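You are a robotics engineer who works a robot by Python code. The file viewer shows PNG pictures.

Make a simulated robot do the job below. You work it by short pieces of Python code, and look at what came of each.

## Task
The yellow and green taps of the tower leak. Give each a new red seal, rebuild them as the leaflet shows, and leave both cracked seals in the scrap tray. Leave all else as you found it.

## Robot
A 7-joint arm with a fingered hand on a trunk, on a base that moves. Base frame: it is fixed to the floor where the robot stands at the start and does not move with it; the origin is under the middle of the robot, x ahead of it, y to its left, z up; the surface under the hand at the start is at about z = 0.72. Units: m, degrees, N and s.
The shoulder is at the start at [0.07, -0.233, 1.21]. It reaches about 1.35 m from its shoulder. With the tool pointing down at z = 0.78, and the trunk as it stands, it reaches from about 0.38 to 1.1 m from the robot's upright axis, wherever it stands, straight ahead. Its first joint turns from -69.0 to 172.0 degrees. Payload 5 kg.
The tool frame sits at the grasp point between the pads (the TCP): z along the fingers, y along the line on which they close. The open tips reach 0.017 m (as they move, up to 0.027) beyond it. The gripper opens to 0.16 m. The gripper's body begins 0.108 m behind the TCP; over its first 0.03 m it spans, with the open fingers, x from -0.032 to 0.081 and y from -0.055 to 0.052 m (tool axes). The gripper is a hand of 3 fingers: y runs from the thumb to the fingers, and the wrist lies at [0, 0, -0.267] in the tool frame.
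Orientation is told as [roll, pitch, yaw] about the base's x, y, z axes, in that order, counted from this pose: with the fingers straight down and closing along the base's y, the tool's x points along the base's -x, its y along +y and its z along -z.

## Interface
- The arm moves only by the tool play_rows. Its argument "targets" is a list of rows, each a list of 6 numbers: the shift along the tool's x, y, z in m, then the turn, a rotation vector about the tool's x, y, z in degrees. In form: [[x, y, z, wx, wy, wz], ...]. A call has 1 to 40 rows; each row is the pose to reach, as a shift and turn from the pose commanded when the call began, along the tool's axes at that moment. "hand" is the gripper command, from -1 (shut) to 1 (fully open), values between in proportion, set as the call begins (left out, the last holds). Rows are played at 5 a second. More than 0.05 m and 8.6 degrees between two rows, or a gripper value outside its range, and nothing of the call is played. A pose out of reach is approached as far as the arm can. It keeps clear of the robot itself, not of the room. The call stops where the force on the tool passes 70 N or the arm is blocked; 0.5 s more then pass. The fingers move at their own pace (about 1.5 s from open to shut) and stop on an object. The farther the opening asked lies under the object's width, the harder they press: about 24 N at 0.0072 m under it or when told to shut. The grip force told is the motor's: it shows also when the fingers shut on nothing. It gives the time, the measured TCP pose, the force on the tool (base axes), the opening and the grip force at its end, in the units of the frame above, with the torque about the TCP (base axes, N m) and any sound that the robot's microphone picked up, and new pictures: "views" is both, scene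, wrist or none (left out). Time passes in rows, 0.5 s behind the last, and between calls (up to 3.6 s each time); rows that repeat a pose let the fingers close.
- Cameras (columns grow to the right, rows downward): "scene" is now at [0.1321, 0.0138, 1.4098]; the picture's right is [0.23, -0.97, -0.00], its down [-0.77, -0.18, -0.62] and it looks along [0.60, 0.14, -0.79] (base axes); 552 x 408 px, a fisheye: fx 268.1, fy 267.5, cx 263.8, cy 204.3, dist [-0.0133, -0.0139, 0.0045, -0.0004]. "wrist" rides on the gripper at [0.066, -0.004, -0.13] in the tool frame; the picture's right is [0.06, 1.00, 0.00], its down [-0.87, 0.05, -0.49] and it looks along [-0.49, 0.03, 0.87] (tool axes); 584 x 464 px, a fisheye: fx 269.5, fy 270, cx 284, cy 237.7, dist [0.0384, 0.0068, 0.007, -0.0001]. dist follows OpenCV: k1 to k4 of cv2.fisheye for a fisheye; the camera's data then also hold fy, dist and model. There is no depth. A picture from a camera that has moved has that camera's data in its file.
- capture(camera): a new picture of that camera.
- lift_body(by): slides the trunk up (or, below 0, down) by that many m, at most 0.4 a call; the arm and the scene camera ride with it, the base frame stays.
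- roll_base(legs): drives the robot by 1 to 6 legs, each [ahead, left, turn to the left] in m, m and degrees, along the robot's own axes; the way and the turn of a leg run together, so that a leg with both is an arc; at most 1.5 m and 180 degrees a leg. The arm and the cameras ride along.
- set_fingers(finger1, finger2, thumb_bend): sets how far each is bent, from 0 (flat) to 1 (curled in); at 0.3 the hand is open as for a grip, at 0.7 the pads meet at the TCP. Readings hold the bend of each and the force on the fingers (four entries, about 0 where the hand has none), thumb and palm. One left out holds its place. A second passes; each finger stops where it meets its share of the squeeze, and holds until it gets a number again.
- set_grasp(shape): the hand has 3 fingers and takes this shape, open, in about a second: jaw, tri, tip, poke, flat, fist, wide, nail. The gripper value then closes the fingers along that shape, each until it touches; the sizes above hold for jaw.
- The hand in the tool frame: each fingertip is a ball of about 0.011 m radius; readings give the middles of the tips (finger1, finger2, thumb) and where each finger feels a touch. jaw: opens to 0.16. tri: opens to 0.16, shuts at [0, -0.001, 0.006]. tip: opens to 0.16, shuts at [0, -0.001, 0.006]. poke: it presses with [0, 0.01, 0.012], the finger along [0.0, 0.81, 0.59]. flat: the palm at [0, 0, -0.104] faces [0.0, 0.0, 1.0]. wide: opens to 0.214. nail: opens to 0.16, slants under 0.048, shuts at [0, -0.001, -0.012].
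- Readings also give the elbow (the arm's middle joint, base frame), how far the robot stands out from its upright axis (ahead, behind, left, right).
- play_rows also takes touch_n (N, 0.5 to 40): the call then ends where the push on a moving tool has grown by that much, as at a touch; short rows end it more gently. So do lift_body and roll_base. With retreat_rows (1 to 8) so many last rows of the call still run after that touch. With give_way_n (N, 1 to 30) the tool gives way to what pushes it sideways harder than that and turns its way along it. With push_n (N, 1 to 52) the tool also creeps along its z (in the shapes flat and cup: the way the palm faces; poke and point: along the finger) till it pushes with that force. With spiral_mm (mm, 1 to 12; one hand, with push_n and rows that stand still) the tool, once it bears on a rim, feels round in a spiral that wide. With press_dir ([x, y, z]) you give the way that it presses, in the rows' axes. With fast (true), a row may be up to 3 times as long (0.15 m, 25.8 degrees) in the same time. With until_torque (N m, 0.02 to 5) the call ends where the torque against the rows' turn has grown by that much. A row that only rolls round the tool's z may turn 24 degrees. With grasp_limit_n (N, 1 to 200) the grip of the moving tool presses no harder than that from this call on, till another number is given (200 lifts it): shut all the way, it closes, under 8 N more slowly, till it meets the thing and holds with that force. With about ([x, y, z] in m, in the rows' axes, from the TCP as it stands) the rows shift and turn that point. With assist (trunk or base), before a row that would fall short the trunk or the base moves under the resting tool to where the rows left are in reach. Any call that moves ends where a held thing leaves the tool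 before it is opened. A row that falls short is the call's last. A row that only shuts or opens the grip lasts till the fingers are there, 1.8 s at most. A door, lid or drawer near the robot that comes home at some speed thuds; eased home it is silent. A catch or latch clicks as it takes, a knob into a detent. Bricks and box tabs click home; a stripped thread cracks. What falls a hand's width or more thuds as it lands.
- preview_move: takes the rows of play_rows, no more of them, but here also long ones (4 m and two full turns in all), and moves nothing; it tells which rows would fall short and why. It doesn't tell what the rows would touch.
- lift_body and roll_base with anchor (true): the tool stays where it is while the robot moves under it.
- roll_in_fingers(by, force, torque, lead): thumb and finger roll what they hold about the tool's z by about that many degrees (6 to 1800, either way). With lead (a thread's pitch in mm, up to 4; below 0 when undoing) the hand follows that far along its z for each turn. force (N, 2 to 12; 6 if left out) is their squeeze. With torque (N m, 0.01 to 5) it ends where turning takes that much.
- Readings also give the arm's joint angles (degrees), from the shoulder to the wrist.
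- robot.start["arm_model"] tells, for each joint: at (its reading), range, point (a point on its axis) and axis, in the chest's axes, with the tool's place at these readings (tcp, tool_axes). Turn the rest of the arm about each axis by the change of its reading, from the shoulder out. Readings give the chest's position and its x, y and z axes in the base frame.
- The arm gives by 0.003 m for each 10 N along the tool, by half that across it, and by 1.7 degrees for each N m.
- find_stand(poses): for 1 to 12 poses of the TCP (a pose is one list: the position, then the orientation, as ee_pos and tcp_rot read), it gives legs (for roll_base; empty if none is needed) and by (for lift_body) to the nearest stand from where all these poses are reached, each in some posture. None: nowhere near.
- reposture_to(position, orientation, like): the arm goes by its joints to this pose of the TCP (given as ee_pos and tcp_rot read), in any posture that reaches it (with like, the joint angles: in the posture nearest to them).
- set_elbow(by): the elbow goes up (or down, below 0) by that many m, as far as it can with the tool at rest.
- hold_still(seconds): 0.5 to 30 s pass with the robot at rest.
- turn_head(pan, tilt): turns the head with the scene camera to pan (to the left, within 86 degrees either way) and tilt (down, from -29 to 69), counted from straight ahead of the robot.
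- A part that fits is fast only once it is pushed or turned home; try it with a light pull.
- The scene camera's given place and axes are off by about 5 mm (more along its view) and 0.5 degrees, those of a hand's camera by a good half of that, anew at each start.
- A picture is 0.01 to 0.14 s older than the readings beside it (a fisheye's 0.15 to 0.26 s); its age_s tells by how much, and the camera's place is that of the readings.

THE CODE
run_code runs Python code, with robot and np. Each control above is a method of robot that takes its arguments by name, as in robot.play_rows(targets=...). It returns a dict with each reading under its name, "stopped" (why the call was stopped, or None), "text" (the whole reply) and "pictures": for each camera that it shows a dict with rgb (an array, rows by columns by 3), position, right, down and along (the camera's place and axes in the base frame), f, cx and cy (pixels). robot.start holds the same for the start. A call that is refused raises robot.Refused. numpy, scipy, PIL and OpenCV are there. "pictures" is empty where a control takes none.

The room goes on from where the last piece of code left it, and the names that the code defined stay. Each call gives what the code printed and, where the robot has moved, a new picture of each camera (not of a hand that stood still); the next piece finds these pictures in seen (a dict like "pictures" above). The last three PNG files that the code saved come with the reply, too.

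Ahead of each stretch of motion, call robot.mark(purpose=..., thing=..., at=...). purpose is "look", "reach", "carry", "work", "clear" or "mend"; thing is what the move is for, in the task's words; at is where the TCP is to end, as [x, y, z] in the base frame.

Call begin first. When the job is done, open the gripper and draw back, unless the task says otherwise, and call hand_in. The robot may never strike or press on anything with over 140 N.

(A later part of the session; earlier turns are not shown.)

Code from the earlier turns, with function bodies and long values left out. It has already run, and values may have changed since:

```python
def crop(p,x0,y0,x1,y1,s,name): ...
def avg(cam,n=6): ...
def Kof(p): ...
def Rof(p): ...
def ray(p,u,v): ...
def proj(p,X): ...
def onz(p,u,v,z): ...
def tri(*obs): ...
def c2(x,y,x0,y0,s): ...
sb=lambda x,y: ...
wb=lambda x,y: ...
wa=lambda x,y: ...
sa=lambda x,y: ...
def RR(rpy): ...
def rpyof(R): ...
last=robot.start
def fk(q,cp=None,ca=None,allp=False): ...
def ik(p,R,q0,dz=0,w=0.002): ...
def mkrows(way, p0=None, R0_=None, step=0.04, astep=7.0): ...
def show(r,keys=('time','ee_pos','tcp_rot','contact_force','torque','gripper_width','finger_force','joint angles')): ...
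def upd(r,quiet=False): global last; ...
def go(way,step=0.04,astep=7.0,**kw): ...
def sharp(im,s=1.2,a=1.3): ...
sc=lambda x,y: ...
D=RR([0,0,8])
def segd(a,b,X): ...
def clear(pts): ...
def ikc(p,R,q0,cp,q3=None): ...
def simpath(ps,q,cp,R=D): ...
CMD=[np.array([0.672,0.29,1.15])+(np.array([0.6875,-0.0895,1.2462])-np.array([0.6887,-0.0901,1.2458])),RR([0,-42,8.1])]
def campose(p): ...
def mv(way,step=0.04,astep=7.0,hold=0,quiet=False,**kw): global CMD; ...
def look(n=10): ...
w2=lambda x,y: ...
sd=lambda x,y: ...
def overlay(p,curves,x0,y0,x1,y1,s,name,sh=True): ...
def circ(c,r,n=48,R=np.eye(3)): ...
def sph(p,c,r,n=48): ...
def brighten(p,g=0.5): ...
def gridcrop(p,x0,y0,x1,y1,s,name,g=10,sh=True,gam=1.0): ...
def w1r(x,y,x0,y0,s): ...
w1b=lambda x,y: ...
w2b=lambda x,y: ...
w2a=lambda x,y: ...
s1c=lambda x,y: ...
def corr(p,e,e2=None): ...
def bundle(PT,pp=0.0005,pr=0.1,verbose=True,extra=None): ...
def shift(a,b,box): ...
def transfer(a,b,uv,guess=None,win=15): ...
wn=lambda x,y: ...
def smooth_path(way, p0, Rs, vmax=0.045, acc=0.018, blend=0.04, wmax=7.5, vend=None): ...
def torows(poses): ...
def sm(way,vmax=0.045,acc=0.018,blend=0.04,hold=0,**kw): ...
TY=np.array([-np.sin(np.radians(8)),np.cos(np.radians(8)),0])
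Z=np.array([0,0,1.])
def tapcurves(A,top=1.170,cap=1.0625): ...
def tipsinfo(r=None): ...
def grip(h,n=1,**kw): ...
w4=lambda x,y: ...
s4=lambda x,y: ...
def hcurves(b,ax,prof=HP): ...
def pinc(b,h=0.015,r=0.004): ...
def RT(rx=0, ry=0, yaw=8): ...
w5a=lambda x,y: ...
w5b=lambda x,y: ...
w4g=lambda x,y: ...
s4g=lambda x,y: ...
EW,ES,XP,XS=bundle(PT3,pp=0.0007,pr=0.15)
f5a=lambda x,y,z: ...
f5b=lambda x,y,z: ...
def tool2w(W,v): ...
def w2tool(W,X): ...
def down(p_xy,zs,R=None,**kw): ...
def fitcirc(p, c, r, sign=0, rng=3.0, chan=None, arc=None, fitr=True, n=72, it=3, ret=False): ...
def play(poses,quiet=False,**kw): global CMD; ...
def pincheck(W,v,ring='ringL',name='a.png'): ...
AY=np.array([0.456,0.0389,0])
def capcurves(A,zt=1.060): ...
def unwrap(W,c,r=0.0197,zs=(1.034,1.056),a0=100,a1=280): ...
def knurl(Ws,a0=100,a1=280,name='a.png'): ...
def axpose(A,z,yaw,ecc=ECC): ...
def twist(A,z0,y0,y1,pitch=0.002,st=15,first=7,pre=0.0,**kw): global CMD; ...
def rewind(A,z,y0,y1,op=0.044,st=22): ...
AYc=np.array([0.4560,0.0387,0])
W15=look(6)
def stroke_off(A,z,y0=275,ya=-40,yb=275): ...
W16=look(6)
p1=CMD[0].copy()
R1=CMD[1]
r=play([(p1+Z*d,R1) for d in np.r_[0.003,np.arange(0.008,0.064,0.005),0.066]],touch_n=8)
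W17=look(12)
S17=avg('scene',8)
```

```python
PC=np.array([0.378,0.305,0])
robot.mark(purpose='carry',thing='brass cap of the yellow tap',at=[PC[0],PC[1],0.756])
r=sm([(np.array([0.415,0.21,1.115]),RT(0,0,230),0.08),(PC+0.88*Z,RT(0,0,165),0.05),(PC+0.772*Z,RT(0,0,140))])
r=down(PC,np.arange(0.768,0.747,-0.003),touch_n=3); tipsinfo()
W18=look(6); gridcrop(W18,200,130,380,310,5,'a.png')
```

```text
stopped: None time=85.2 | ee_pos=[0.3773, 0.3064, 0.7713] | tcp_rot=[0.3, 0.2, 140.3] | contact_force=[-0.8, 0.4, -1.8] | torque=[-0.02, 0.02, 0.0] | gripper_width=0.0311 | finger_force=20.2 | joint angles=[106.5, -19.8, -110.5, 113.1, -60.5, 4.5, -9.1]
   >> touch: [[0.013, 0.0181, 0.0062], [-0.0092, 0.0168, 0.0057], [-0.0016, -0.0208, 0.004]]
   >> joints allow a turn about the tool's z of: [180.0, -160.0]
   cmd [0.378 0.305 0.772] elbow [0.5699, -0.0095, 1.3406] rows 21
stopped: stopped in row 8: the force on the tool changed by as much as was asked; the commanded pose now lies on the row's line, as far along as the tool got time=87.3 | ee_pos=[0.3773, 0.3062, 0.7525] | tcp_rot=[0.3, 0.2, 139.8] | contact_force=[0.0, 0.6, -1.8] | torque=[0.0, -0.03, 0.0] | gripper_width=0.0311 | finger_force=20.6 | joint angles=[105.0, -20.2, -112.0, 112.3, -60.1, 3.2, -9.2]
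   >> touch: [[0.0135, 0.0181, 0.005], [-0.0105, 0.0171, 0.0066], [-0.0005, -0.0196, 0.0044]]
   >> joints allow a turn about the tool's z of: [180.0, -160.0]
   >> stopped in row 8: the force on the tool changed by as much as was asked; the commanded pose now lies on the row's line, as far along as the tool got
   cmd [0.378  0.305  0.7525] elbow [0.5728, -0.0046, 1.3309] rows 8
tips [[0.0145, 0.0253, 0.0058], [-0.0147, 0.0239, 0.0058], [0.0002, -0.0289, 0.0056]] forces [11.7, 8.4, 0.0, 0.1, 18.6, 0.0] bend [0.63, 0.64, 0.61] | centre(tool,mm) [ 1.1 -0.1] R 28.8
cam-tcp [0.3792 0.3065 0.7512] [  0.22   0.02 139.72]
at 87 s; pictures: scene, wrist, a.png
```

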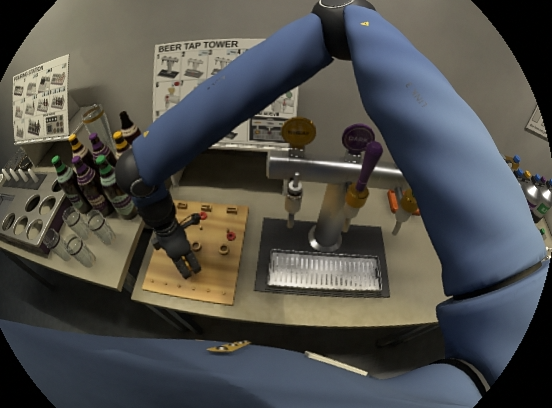

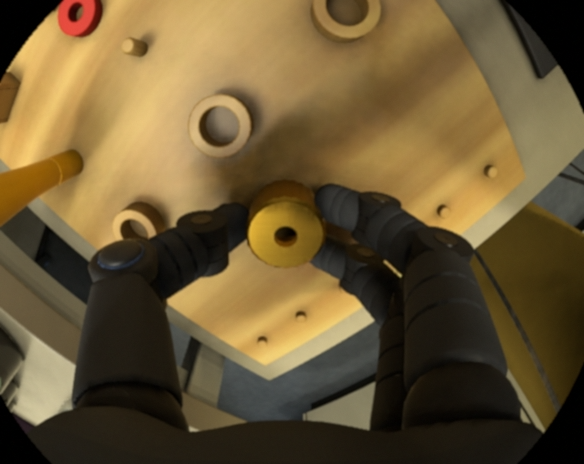

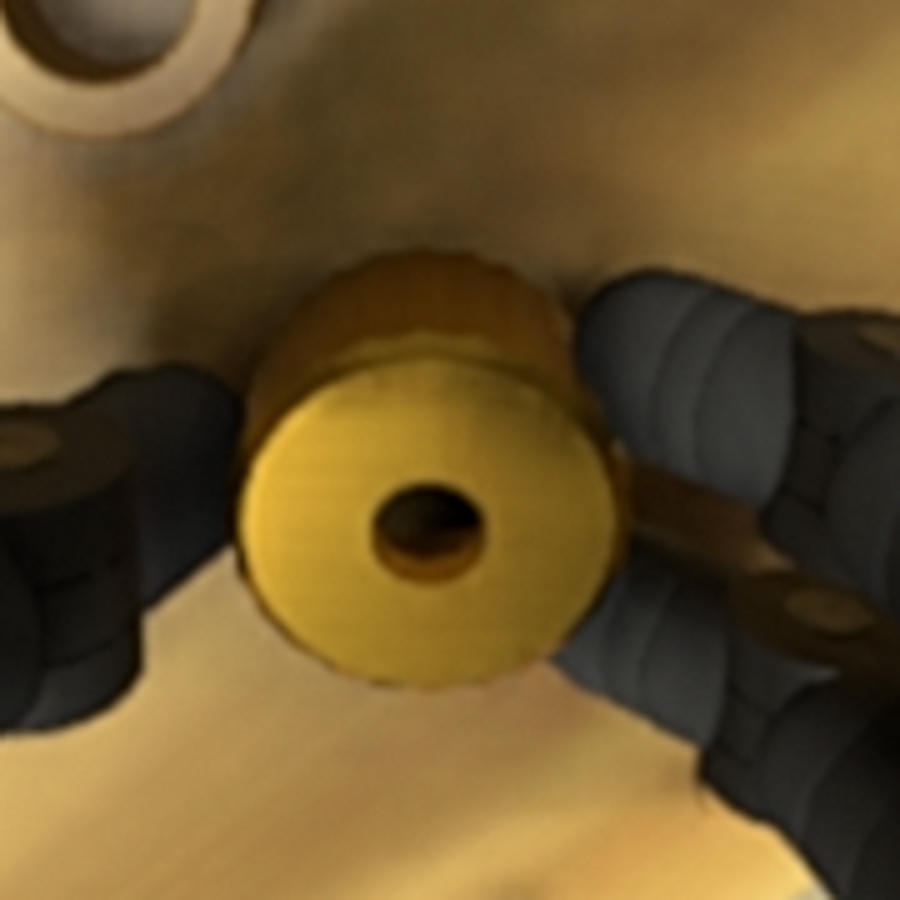

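```python
P_Yc=dict(cmd=CMD[0].copy(),R=CMD[1].copy(),ee=np.array(last['ee_pos']),W=W18)
robot.mark(purpose='clear',thing='brass cap of the yellow tap',at=[PC[0],PC[1],0.84])
r=grip(-0.3,quiet=True); Wr=look(6); P_Yc['Wr']=Wr
r=sm([(PC+0.84*Z,RT(0,0,125))],quiet=True)
robot.mark(purpose='reach',thing='white ring of the yellow tap',at=[AYc[0],AYc[1],1.05])
r=upd(robot.set_grasp(shape='nail')); tipsinfo()
hov=axpose(AYc,1.115,8)[0]
r=sm([(np.array([0.41,0.22,1.09]),RT(0,0,60),0.08),(hov,D)],hand=0.040/0.08-1,hold=1); tipsinfo()
W19=look(16); S19=avg('scene',8); gridcrop(W19,160,120,420,320,5,'a.png',gam=0.6); gridcrop(S19,245,100,355,240,8,'b.png',gam=0.6)
```

```text
tips [[0.0143, 0.0381, 0.007], [-0.0153, 0.0375, 0.0061], [-0.0003, -0.0397, 0.0054]] forces [0.1, 0.1, 0.1, 0.0, 0.0, 0.0] bend [0.56, 0.56, 0.56] | centre(tool,mm) [0.3 0.5] R 40.2
cam-tcp [0.3777 0.3047 0.7511] [  0.25   0.02 139.84]
stopped: None time=91.0 | ee_pos=[0.3785, 0.3057, 0.8397] | tcp_rot=[0.1, -0.3, 125.3] | contact_force=[0.4, -0.3, -0.1] | torque=[-0.03, 0.0, -0.01] | gripper_width=0.159 | finger_force=0.2 | joint angles=[109.1, -16.8, -103.5, 115.0, -65.1, 8.6, 6.3]
tips [[0.0147, 0.0901, 0.0071], [-0.0149, 0.0898, 0.0058], [-0.0005, -0.0901, 0.005]] forces [0.0, 0.0, 0.1, 0.0, 0.0, 0.0] bend [0.3, 0.31, 0.32] | centre(tool,mm) [0.8 0.5] R 90.6
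stopped: None time=96.0 | ee_pos=[0.4567, 0.0376, 1.1159] | tcp_rot=[-0.3, 0.1, 8.1] | contact_force=[0.4, -0.6, 0.0] | torque=[0.0, -0.02, -0.02] | gripper_width=0.039 | finger_force=0.2 | joint angles=[132.2, 19.8, -95.4, 131.8, -68.5, 35.2, 108.7]
   >> joints allow a turn about the tool's z of: [60.0, -280.0]
   cmd [0.4565 0.0376 1.115 ] elbow [0.4744, -0.3857, 1.5684] rows 20
tips [[0.0143, 0.0304, -0.0127], [-0.0151, 0.0299, -0.0114], [-0.0001, -0.0323, -0.0134]] forces [0.0, 0.0, 0.0, 0.0, 0.1, 0.0] bend [0.65, 0.65, 0.5] | centre(tool,mm) [0.1 0.7] R 33.0
cam-tcp [0.4555 0.039  1.1147] [-0.24  0.05  8.04]
at 96 s; pictures: scene, wrist, a.png, b.png
```

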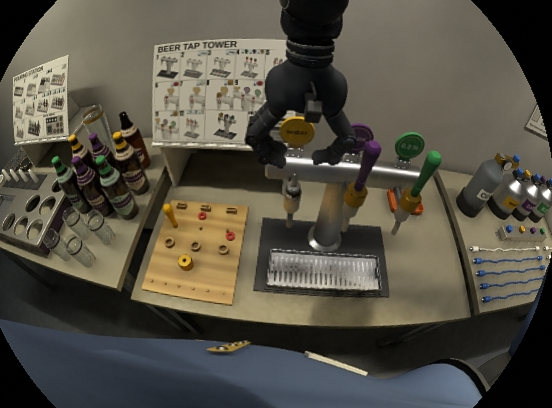

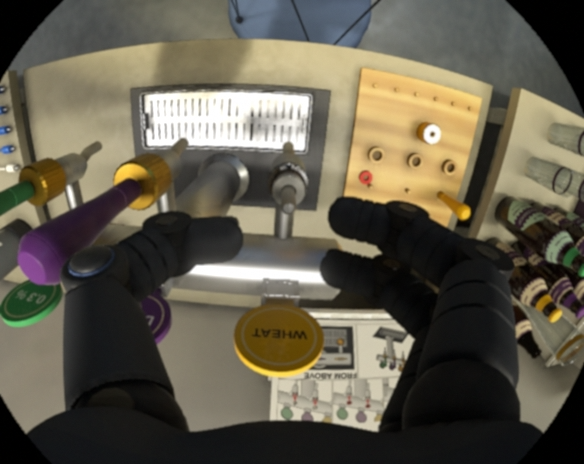

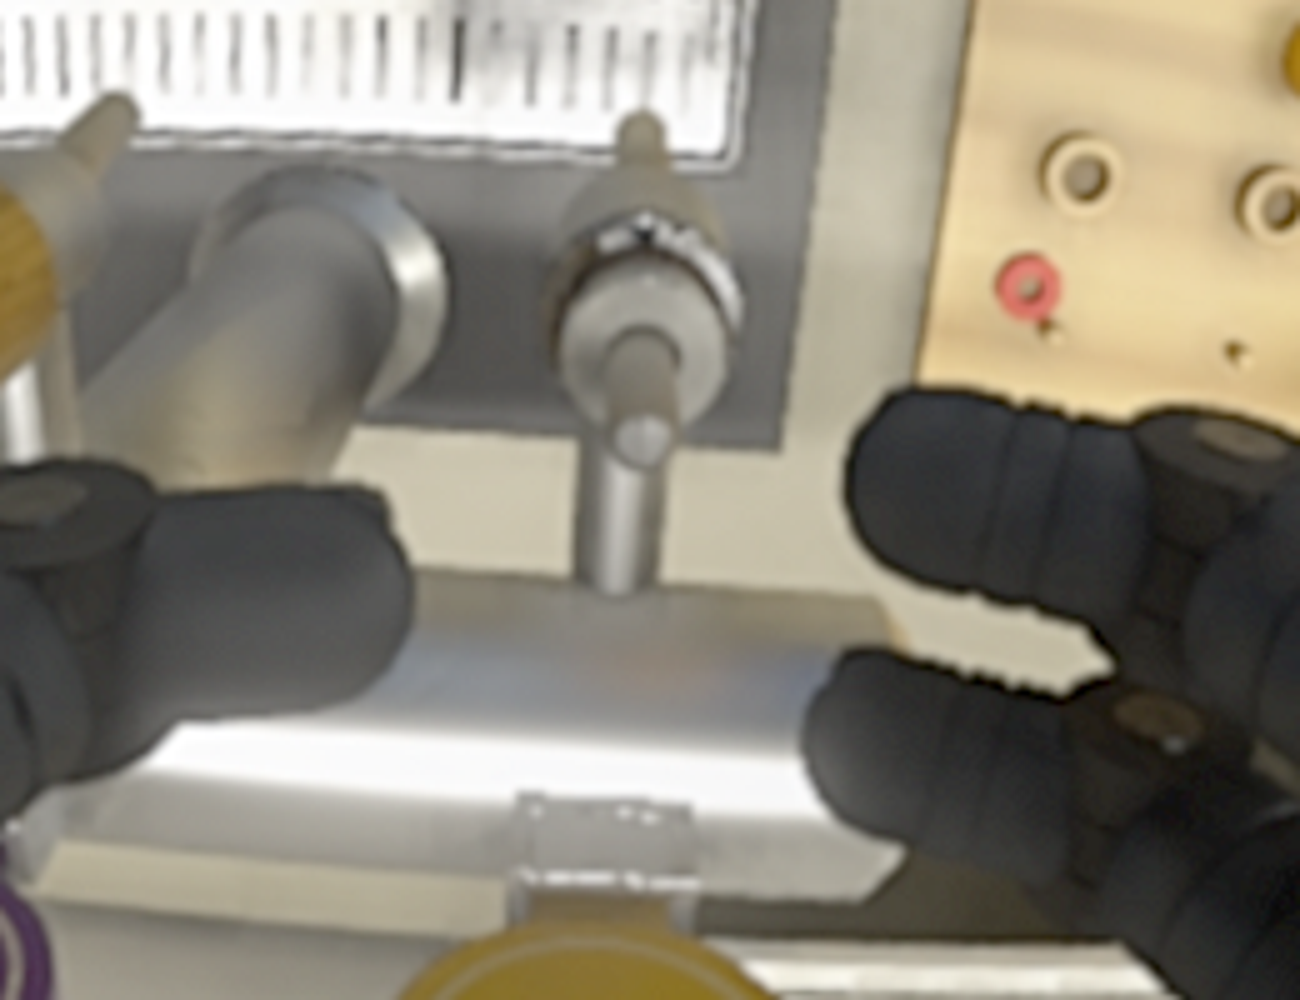

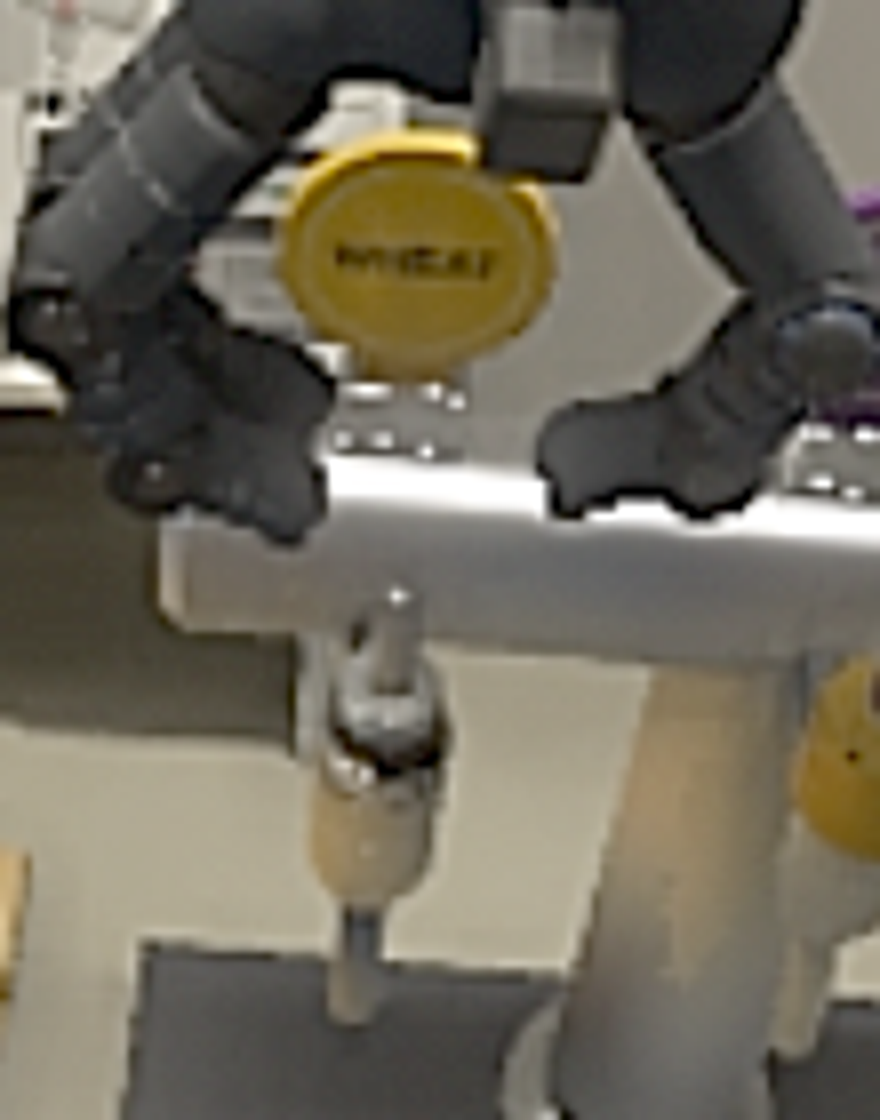

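```python
W19=look(40); W19c=corr(W19,EW); S19c=corr(S19,ES)
tip=onz(W19c,*c2(643,437,160,120,5),1.0865); print(tip,w2tool(W19,tip)); A=np.array([tip[0],tip[1],0])
def stack(A,zt,rw=0.013,hw=0.007,hs=0.008,rb=0.0165):
    A=np.array([A[0],A[1],0])
    return [np.r_[circ(A+zt*Z,rw,60),circ(A+1.0865*Z,0.0035,20)],circ(A+(zt-hw)*Z,rw,60),circ(A+(zt-hw-hs)*Z,rw,60),circ(A+(zt-hw-hs)*Z,rb,60)]
gridcrop(W19,255,140,325,225,13,'a.png',gam=0.8)
overlay(W19c,stack(A,1.055),255,140,325,225,13,'b.png'); overlay(S19c,stack(AY,1.055),275,165,312,220,20,'c.png')
```

```text
cam-tcp [0.4555 0.039  1.1147] [-0.24  0.05  8.04]
[0.4554 0.0417 1.0865] [-0.0003  0.0027  0.0282]
at 96 s; pictures: a.png, b.png, c.png
```

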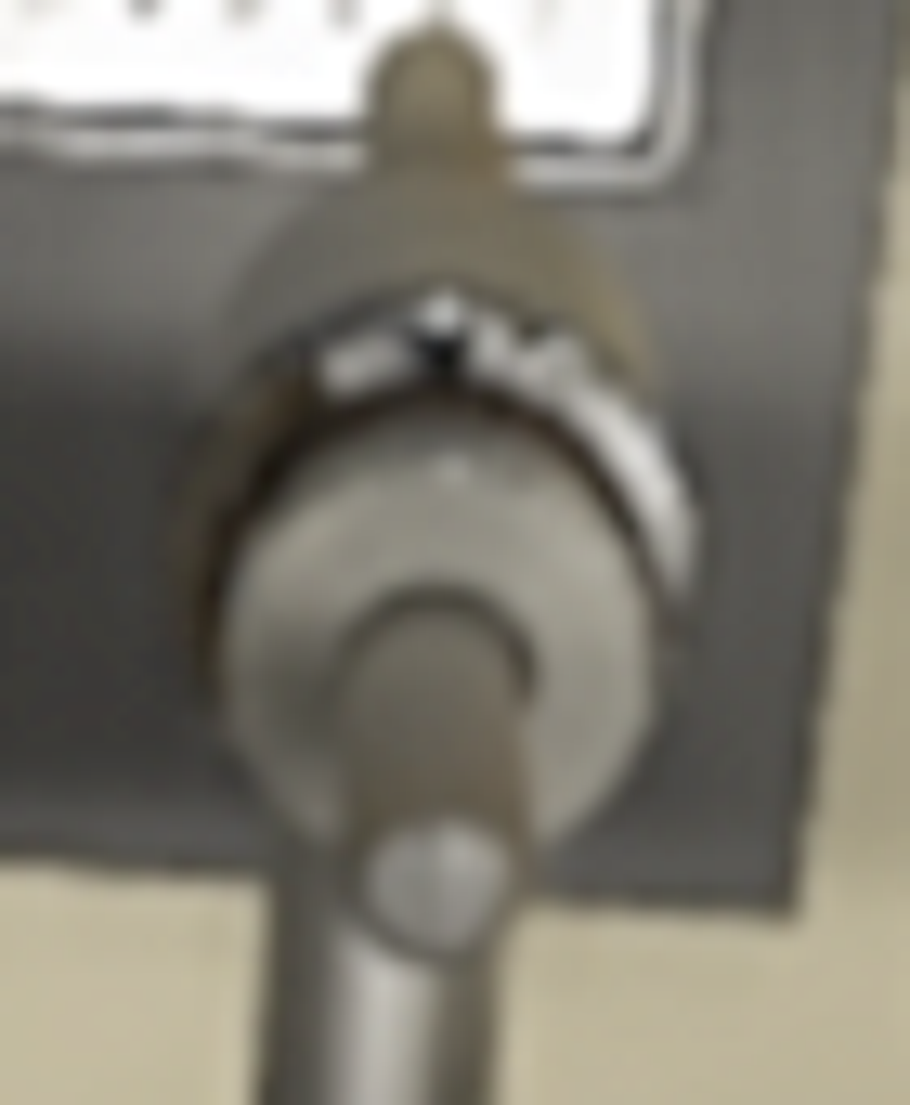

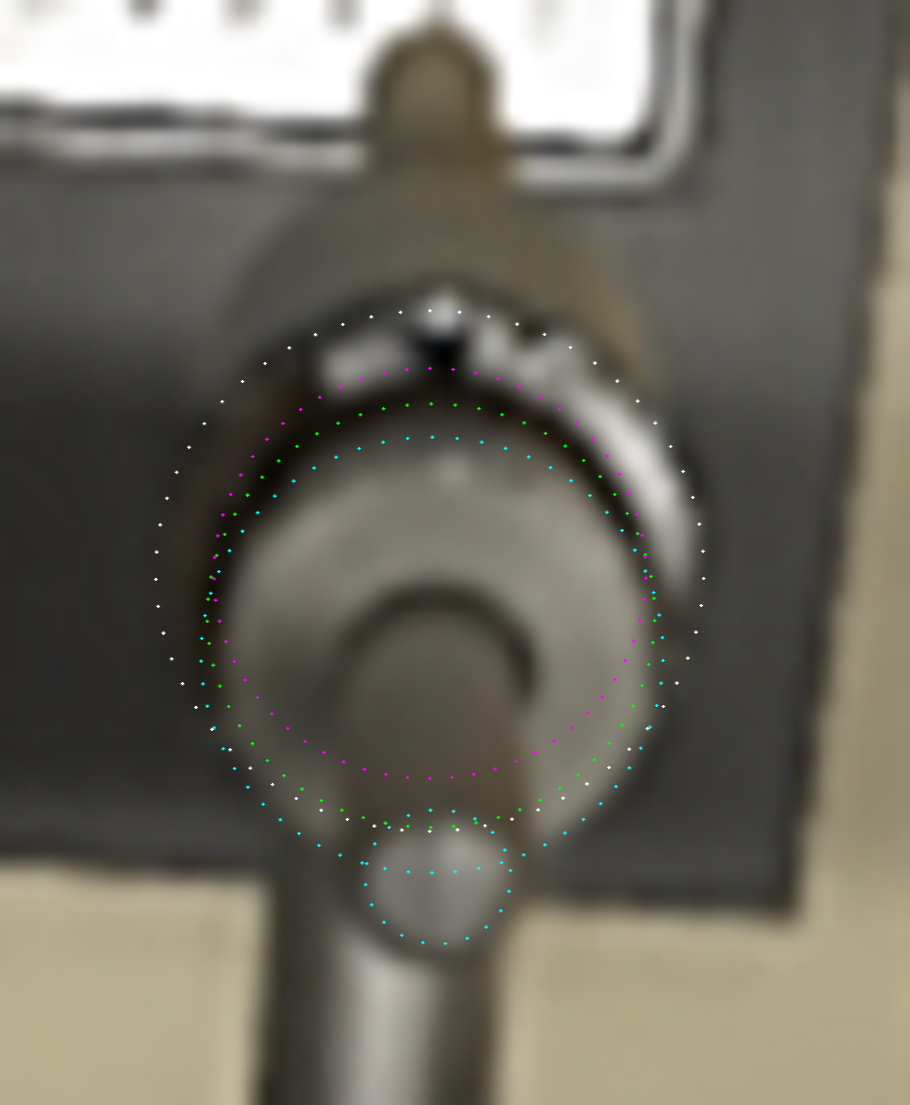

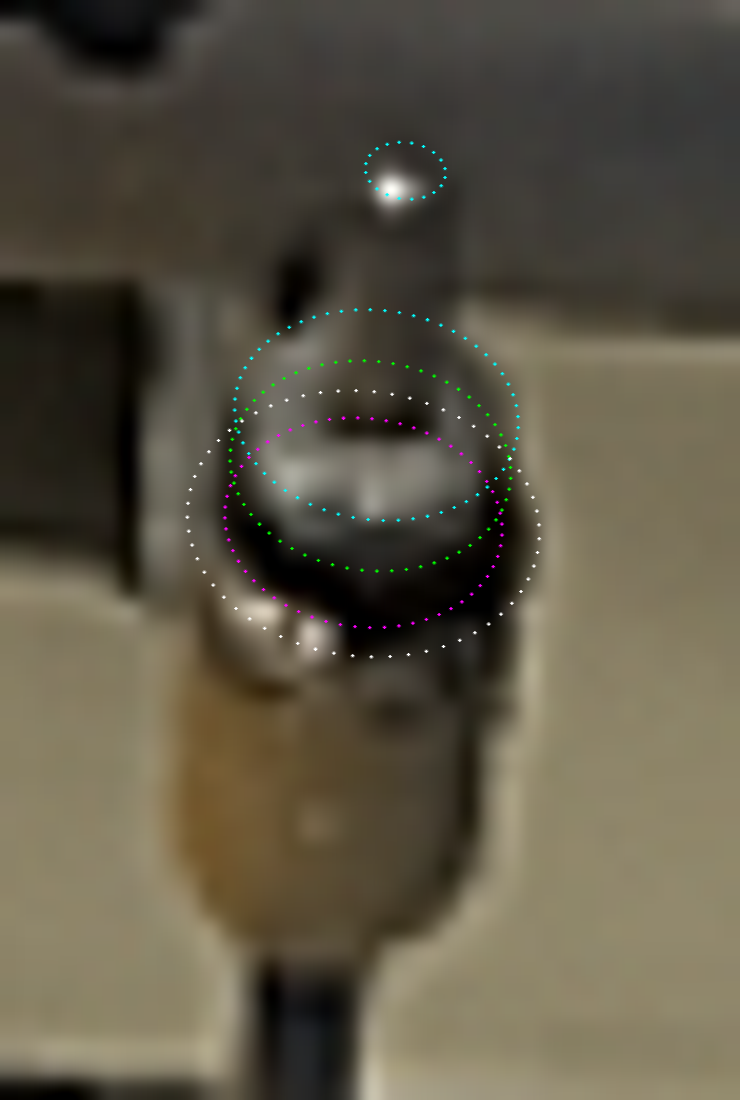

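```python
g=CMD[0].copy(); g[2]=1.045
r=sm([g],vmax=0.025,acc=0.012,hold=1)
W20=look(16); S20=avg('scene',8)
r=grip(-1,n=2,grasp_limit_n=6)
print([l for l in r['text'].split('\n') if l.startswith('touch')])
W21=look(16); gridcrop(W20,200,170,380,330,6,'a.png',gam=0.7); gridcrop(W21,200,170,380,330,6,'b.png',gam=0.7); gridcrop(S20,255,150,335,230,12,'c.png',gam=0.6)
```

```text
stopped: None time=97.5 | ee_pos=[0.4569, 0.0372, 1.0458] | tcp_rot=[-0.3, 0.1, 8.1] | contact_force=[-0.3, -1.7, 0.9] | torque=[0.03, -0.01, 0.0] | gripper_width=0.039 | finger_force=0.0 | joint angles=[126.9, 18.1, -98.4, 134.6, -67.0, 27.0, 111.3]
   >> joints allow a turn about the tool's z of: [60.0, -280.0]
   cmd [0.4565 0.0376 1.045 ] elbow [0.5106, -0.371, 1.5309] rows 7
cam-tcp [0.4559 0.0383 1.0442] [-0.18 -0.02  8.01]
stopped: None time=99.5 | ee_pos=[0.4569, 0.0374, 1.0462] | tcp_rot=[-0.2, 0.1, 8.1] | contact_force=[0.2, 1.2, 0.5] | torque=[0.06, 0.01, -0.04] | gripper_width=0.0133 | finger_force=5.9 | joint angles=[126.9, 18.1, -98.4, 134.6, -67.0, 27.0, 111.2]
   >> mean force: [0.16, 0.37, 0.31]
   >> touch: [[0.0088, 0.0096, -0.003], [-0.0087, 0.0101, -0.0024], [-0.0003, -0.0127, -0.0041]]
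   >> joints allow a turn about the tool's z of: [60.0, -280.0]
   cmd [0.4565 0.0376 1.045 ] elbow [0.5101, -0.3713, 1.5251] rows 2
tips [[0.0149, 0.0158, -0.0109], [-0.0149, 0.0163, -0.0104], [0.0, -0.0209, -0.0125]] forces [3.3, 3.4, 0.1, 0.1, 5.4, 0.0] bend [0.72, 0.72, 0.56] | centre(tool,mm) [-0.3  0.6] R 21.5
['touch: [[0.0088, 0.0096, -0.003], [-0.0087, 0.0101, -0.0024], [-0.0003, -0.0127, -0.0041]]']
cam-tcp [0.4559 0.0385 1.0445] [-0.14 -0.03  8.03]
at 100 s; pictures: scene, wrist, a.png, b.png, c.png
```

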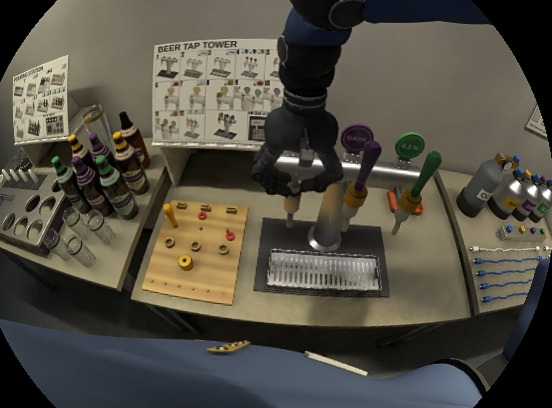

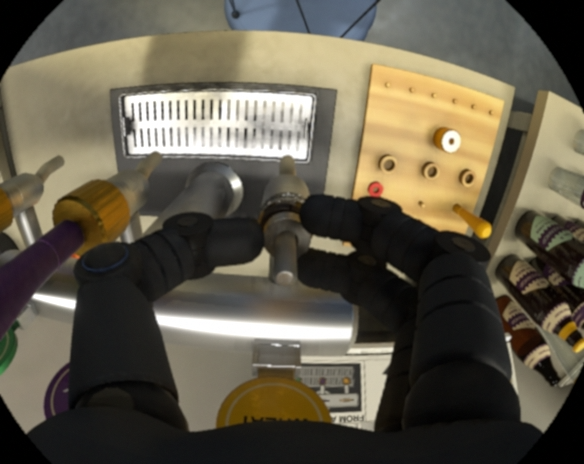

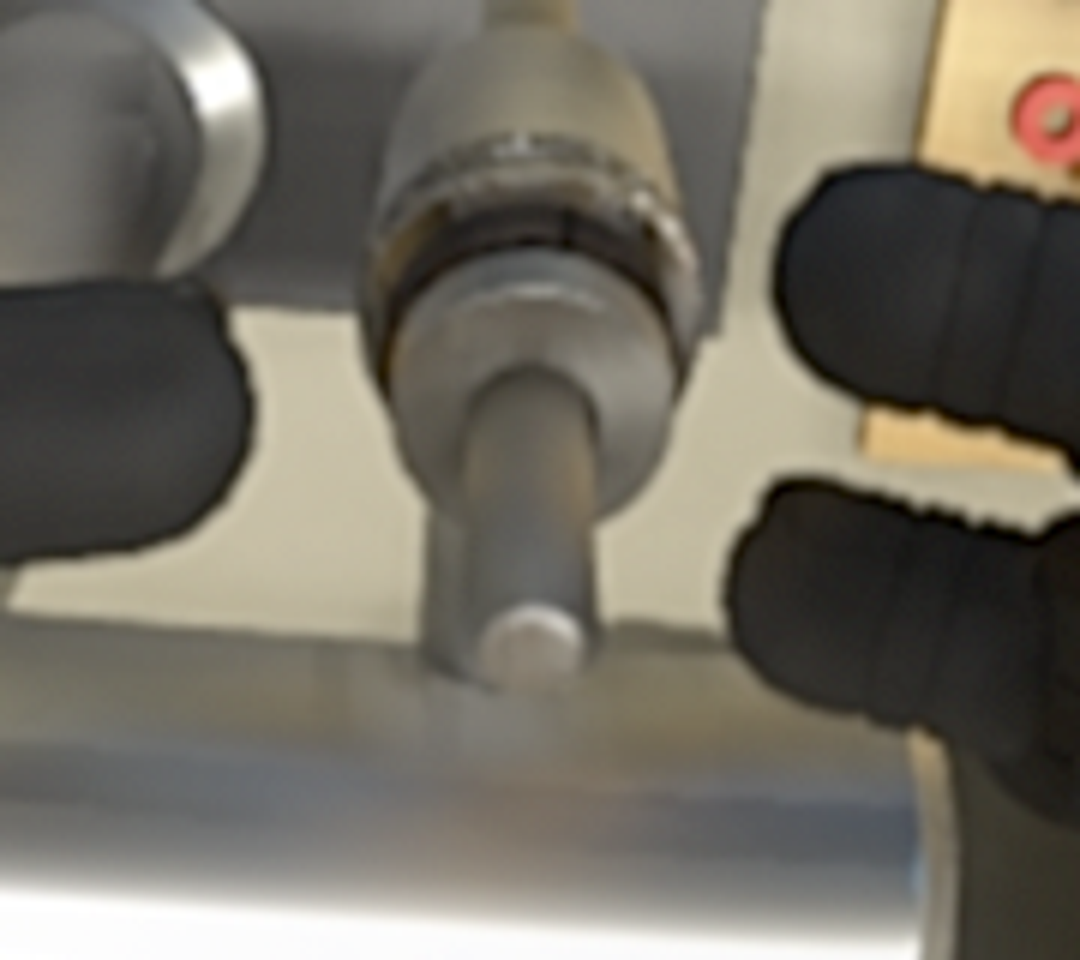

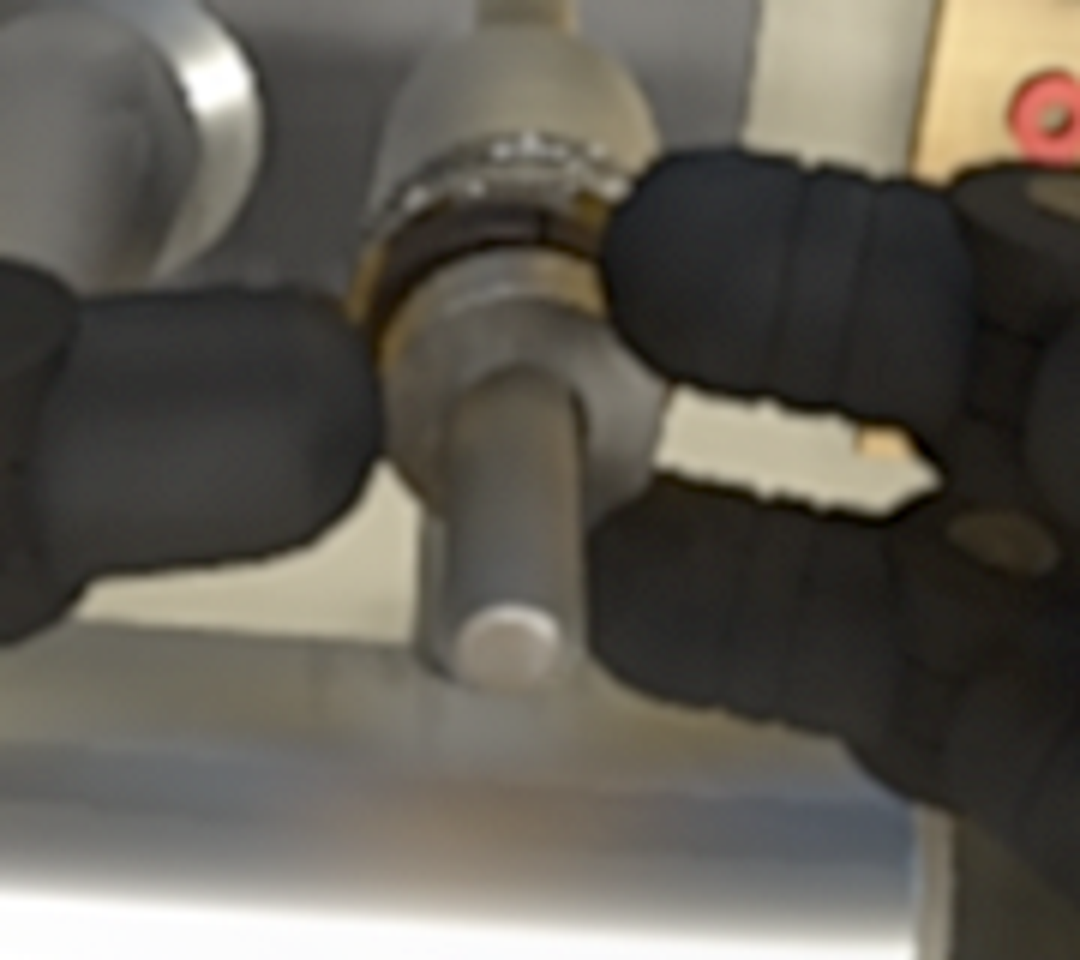

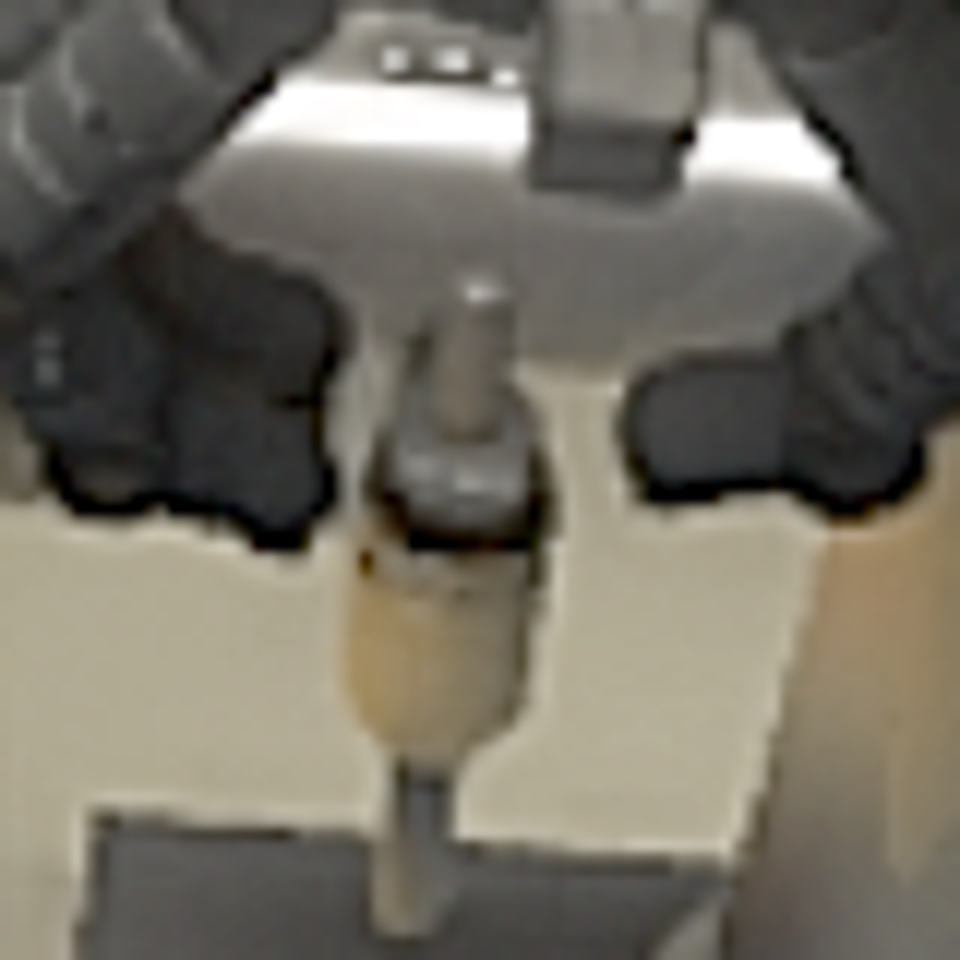

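```python
def touches():
    T=last.get('touch')
    if T is None or any(t is None or len(t)!=3 for t in T): print('touch',T); return None
    T=np.array(T,float); a,b,c=T[:,:2]; ctr=np.linalg.solve(2*np.array([b-a,c-a]),[b@b-a@a,c@c-a@a]); print('touch centre',(ctr*1000).round(1),'r',round(np.linalg.norm(a-ctr)*1000,1),'z',(T[:,2]*1000).round(1)); return ctr
robot.mark(purpose='reach',thing='white ring of the yellow tap',at=list(g+0.004*Z))
g2=g+0.0042*Z+0.0008*TY
r=play([(g,D),(g+0.002*Z,D),(g2,D)],hand=0.021/0.08-1,quiet=True); tipsinfo()
r=grip(-1,n=2,grasp_limit_n=6); touches()
W21=look(10); gridcrop(W21,200,170,380,330,6,'b.png',gam=0.7)
```

```text
tips [[0.0153, 0.0206, -0.0107], [-0.0151, 0.0216, -0.0107], [-0.0006, -0.0233, -0.0131]] forces [0.0, 0.1, 0.0, 0.0, 0.0, 0.1] bend [0.7, 0.7, 0.56] | centre(tool,mm) [-0.5  1.5] R 24.8
stopped: None time=102.3 | ee_pos=[0.4547, 0.0386, 1.0493] | tcp_rot=[-0.2, 0.1, 8.1] | contact_force=[0.0, 0.3, -0.3] | torque=[-0.01, 0.01, -0.02] | gripper_width=0.0117 | finger_force=5.9 | joint angles=[127.1, 18.1, -98.2, 134.4, -67.2, 27.4, 111.1]
   >> mean force: [-0.04, -0.08, 0.61]
   >> touch: [[0.009, 0.0092, -0.0023], [-0.0096, 0.0082, -0.002], [0.0006, -0.0104, -0.0082]]
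   >> joints allow a turn about the tool's z of: [60.0, -280.0]
   cmd [0.4564 0.0383 1.0492] elbow [0.508, -0.3734, 1.5355] rows 2
tips [[0.0156, 0.0159, -0.0109], [-0.0148, 0.0152, -0.0109], [-0.0004, -0.0192, -0.0143]] forces [3.8, 3.5, 0.0, 0.0, 5.3, 0.0] bend [0.72, 0.73, 0.57] | centre(tool,mm) [0.7 1.5] R 20.7
touch centre [0.1 1.4] r 11.8 z [-2.3 -2.  -8.2]
cam-tcp [0.4553 0.0371 1.0472] [-0.27  0.07  8.04]
at 102 s; pictures: scene, wrist, b.png
```

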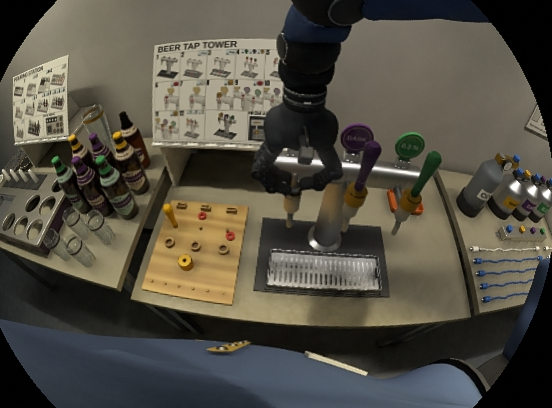

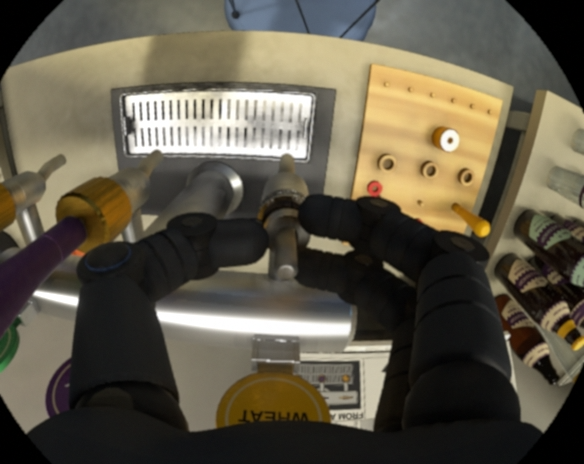

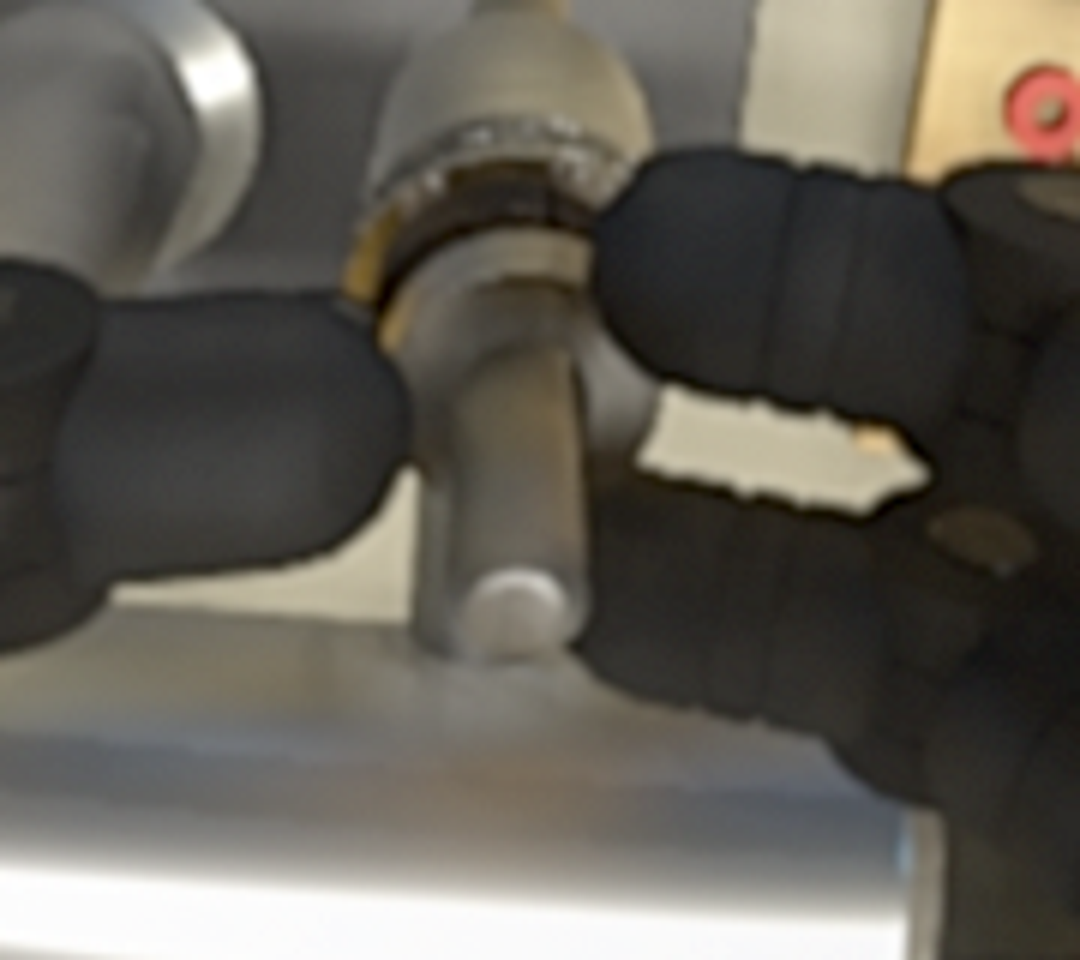

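```python
G_Yw=dict(cmd=CMD[0].copy(),W=W21)
robot.mark(purpose='carry',thing='white ring of the yellow tap',at=list(g2+0.05*Z))
r=play([(g2+Z*d,D) for d in (0.002,0.006,0.010,0.014,0.017,0.018,0.018)],touch_n=4); tipsinfo(); touches()
W22=look(10); gridcrop(W22,200,150,380,310,6,'a.png',gam=0.7); S22=avg('scene',8); gridcrop(S22,255,150,335,230,12,'c.png',gam=0.6)
```

```text
stopped: None time=103.9 | ee_pos=[0.4551, 0.0384, 1.0673] | tcp_rot=[-0.2, 0.1, 8.1] | contact_force=[0.2, -0.5, 0.4] | torque=[-0.02, 0.03, -0.01] | gripper_width=0.0107 | finger_force=6.2 | joint angles=[128.7, 18.6, -97.5, 133.7, -67.2, 29.6, 110.6]
   >> touch: [[0.0084, 0.0095, -0.0026], [-0.0093, 0.0081, -0.0024], [0.0009, -0.0099, -0.0071]]
   >> joints allow a turn about the tool's z of: [60.0, -280.0]
   cmd [0.4564 0.0383 1.0672] elbow [0.4984, -0.3758, 1.5429] rows 7
tips [[0.0156, 0.0159, -0.0109], [-0.0148, 0.0152, -0.0109], [-0.0004, -0.0192, -0.0143]] forces [4.2, 3.5, 0.0, 0.0, 5.3, 0.0] bend [0.72, 0.72, 0.57] | centre(tool,mm) [0.7 1.5] R 20.7
touch centre [0.1 1.5] r 11.5 z [-2.6 -2.4 -7.1]
cam-tcp [0.4547 0.0378 1.0665] [-0.21  0.01  8.05]
at 104 s; pictures: scene, wrist, a.png, c.png
```

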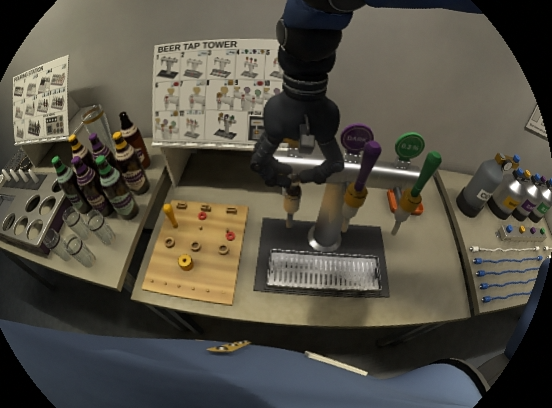

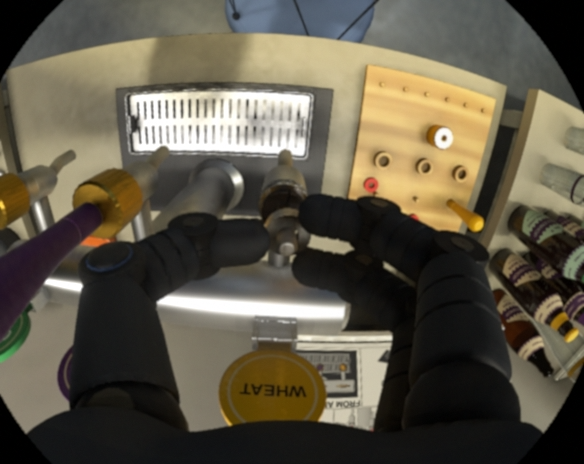

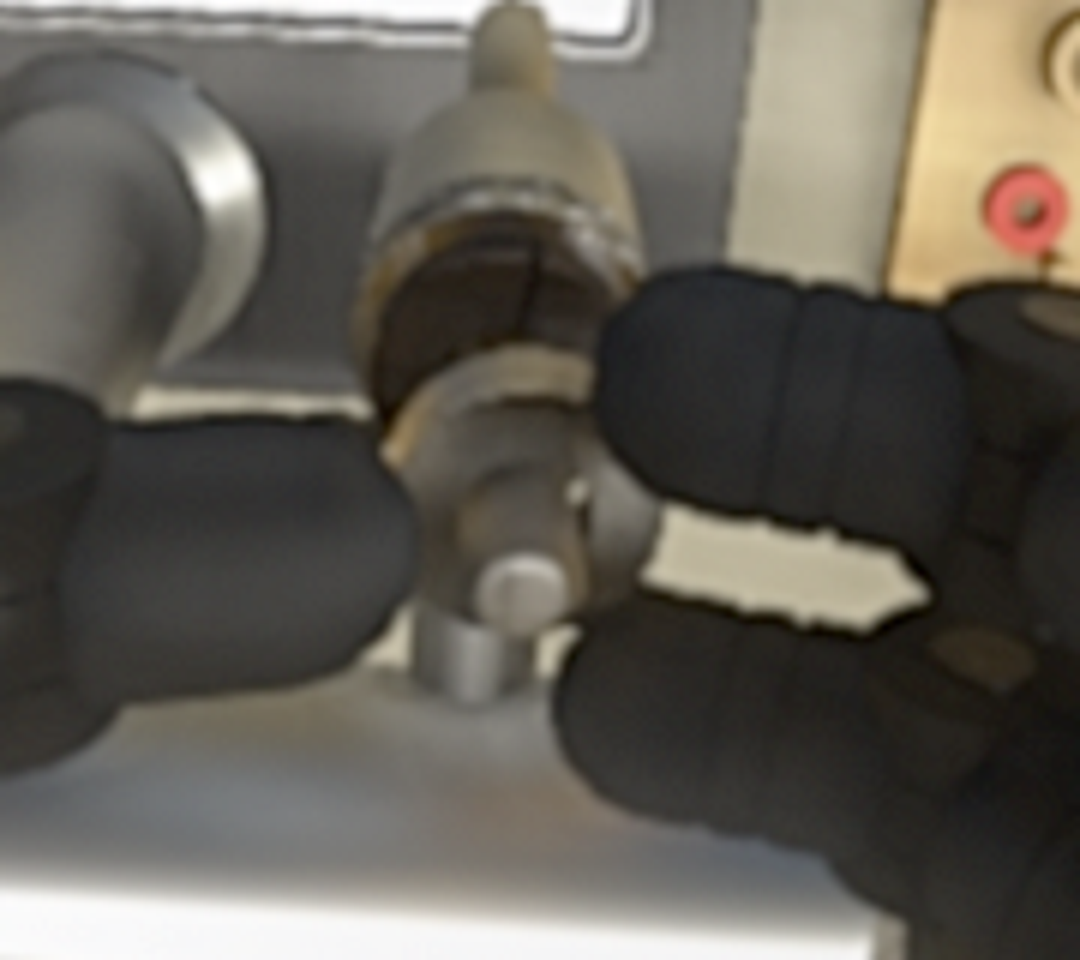

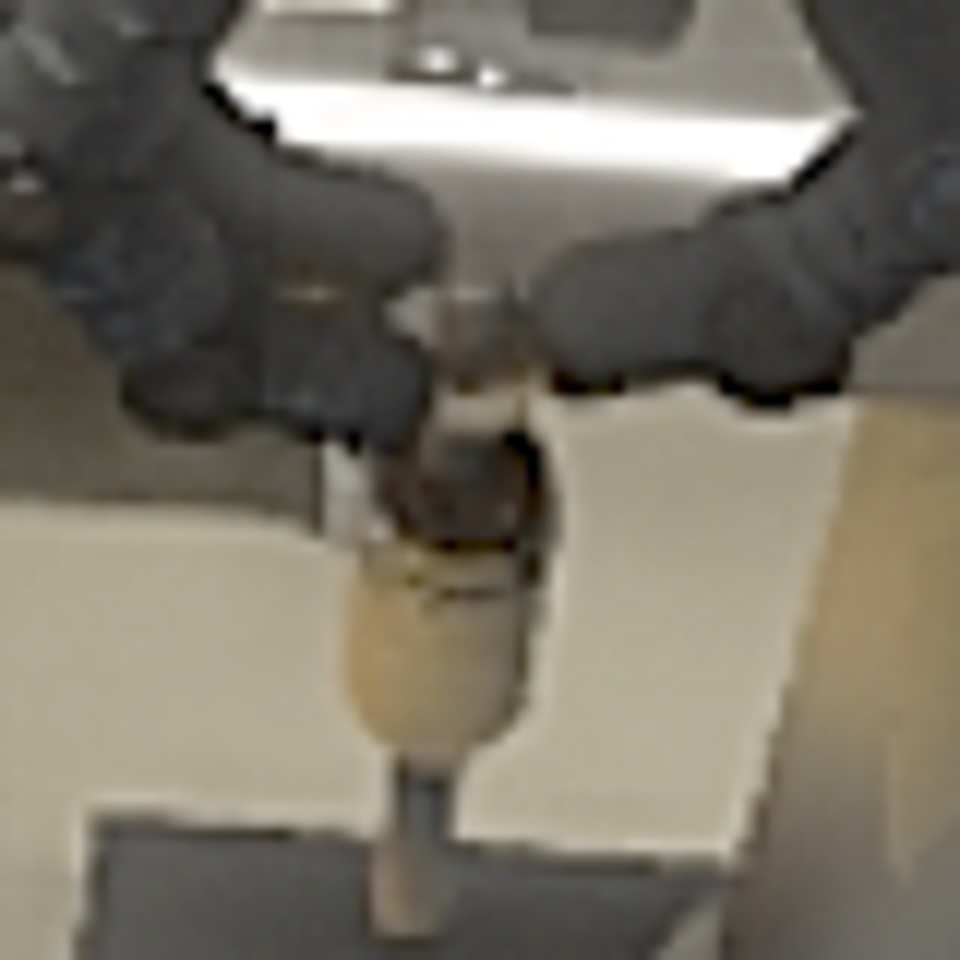

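```python
PW=np.array([0.378,0.302,0])
robot.mark(purpose='carry',thing='white ring of the yellow tap',at=[PW[0],PW[1],0.761])
p1=CMD[0].copy()
r=play([(p1+Z*d,D) for d in (0.004,0.010,0.017,0.025,0.034)],quiet=True)
r=sm([(p1+0.055*Z,D,0.015),(np.array([0.415,0.21,1.10]),D,0.08),(PW+0.88*Z,D,0.05),(PW+0.778*Z,D)],hold=1); tipsinfo(); touches()
W23=look(10); gridcrop(W23,200,150,380,310,6,'a.png',gam=0.7)
```

```text
stopped: None time=109.4 | ee_pos=[0.3772, 0.3031, 0.7785] | tcp_rot=[-0.3, 0.1, 8.1] | contact_force=[0.4, -0.6, -0.4] | torque=[0.01, -0.01, -0.02] | gripper_width=0.0107 | finger_force=5.6 | joint angles=[110.0, -20.2, -111.7, 114.0, -56.8, 6.2, 124.2]
   >> touch: [[0.009, 0.0098, -0.0017], [-0.0089, 0.0078, -0.0026], [0.001, -0.0101, -0.0066]]
   >> joints allow a turn about the tool's z of: [50.0, -300.0]
   cmd [0.378 0.302 0.778] elbow [0.5581, -0.0098, 1.3688] rows 16
tips [[0.0156, 0.0159, -0.0109], [-0.0148, 0.0152, -0.0109], [0.0007, -0.0192, -0.0128]] forces [4.2, 4.2, 0.1, 0.0, 5.0, 0.0] bend [0.72, 0.73, 0.57] | centre(tool,mm) [0.7 1.5] R 20.7
touch centre [0.9 1.5] r 11.6 z [-1.7 -2.6 -6.6]
cam-tcp [0.3765 0.3019 0.7768] [-0.19  0.08  8.03]
at 109 s; pictures: scene, wrist, a.png
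```

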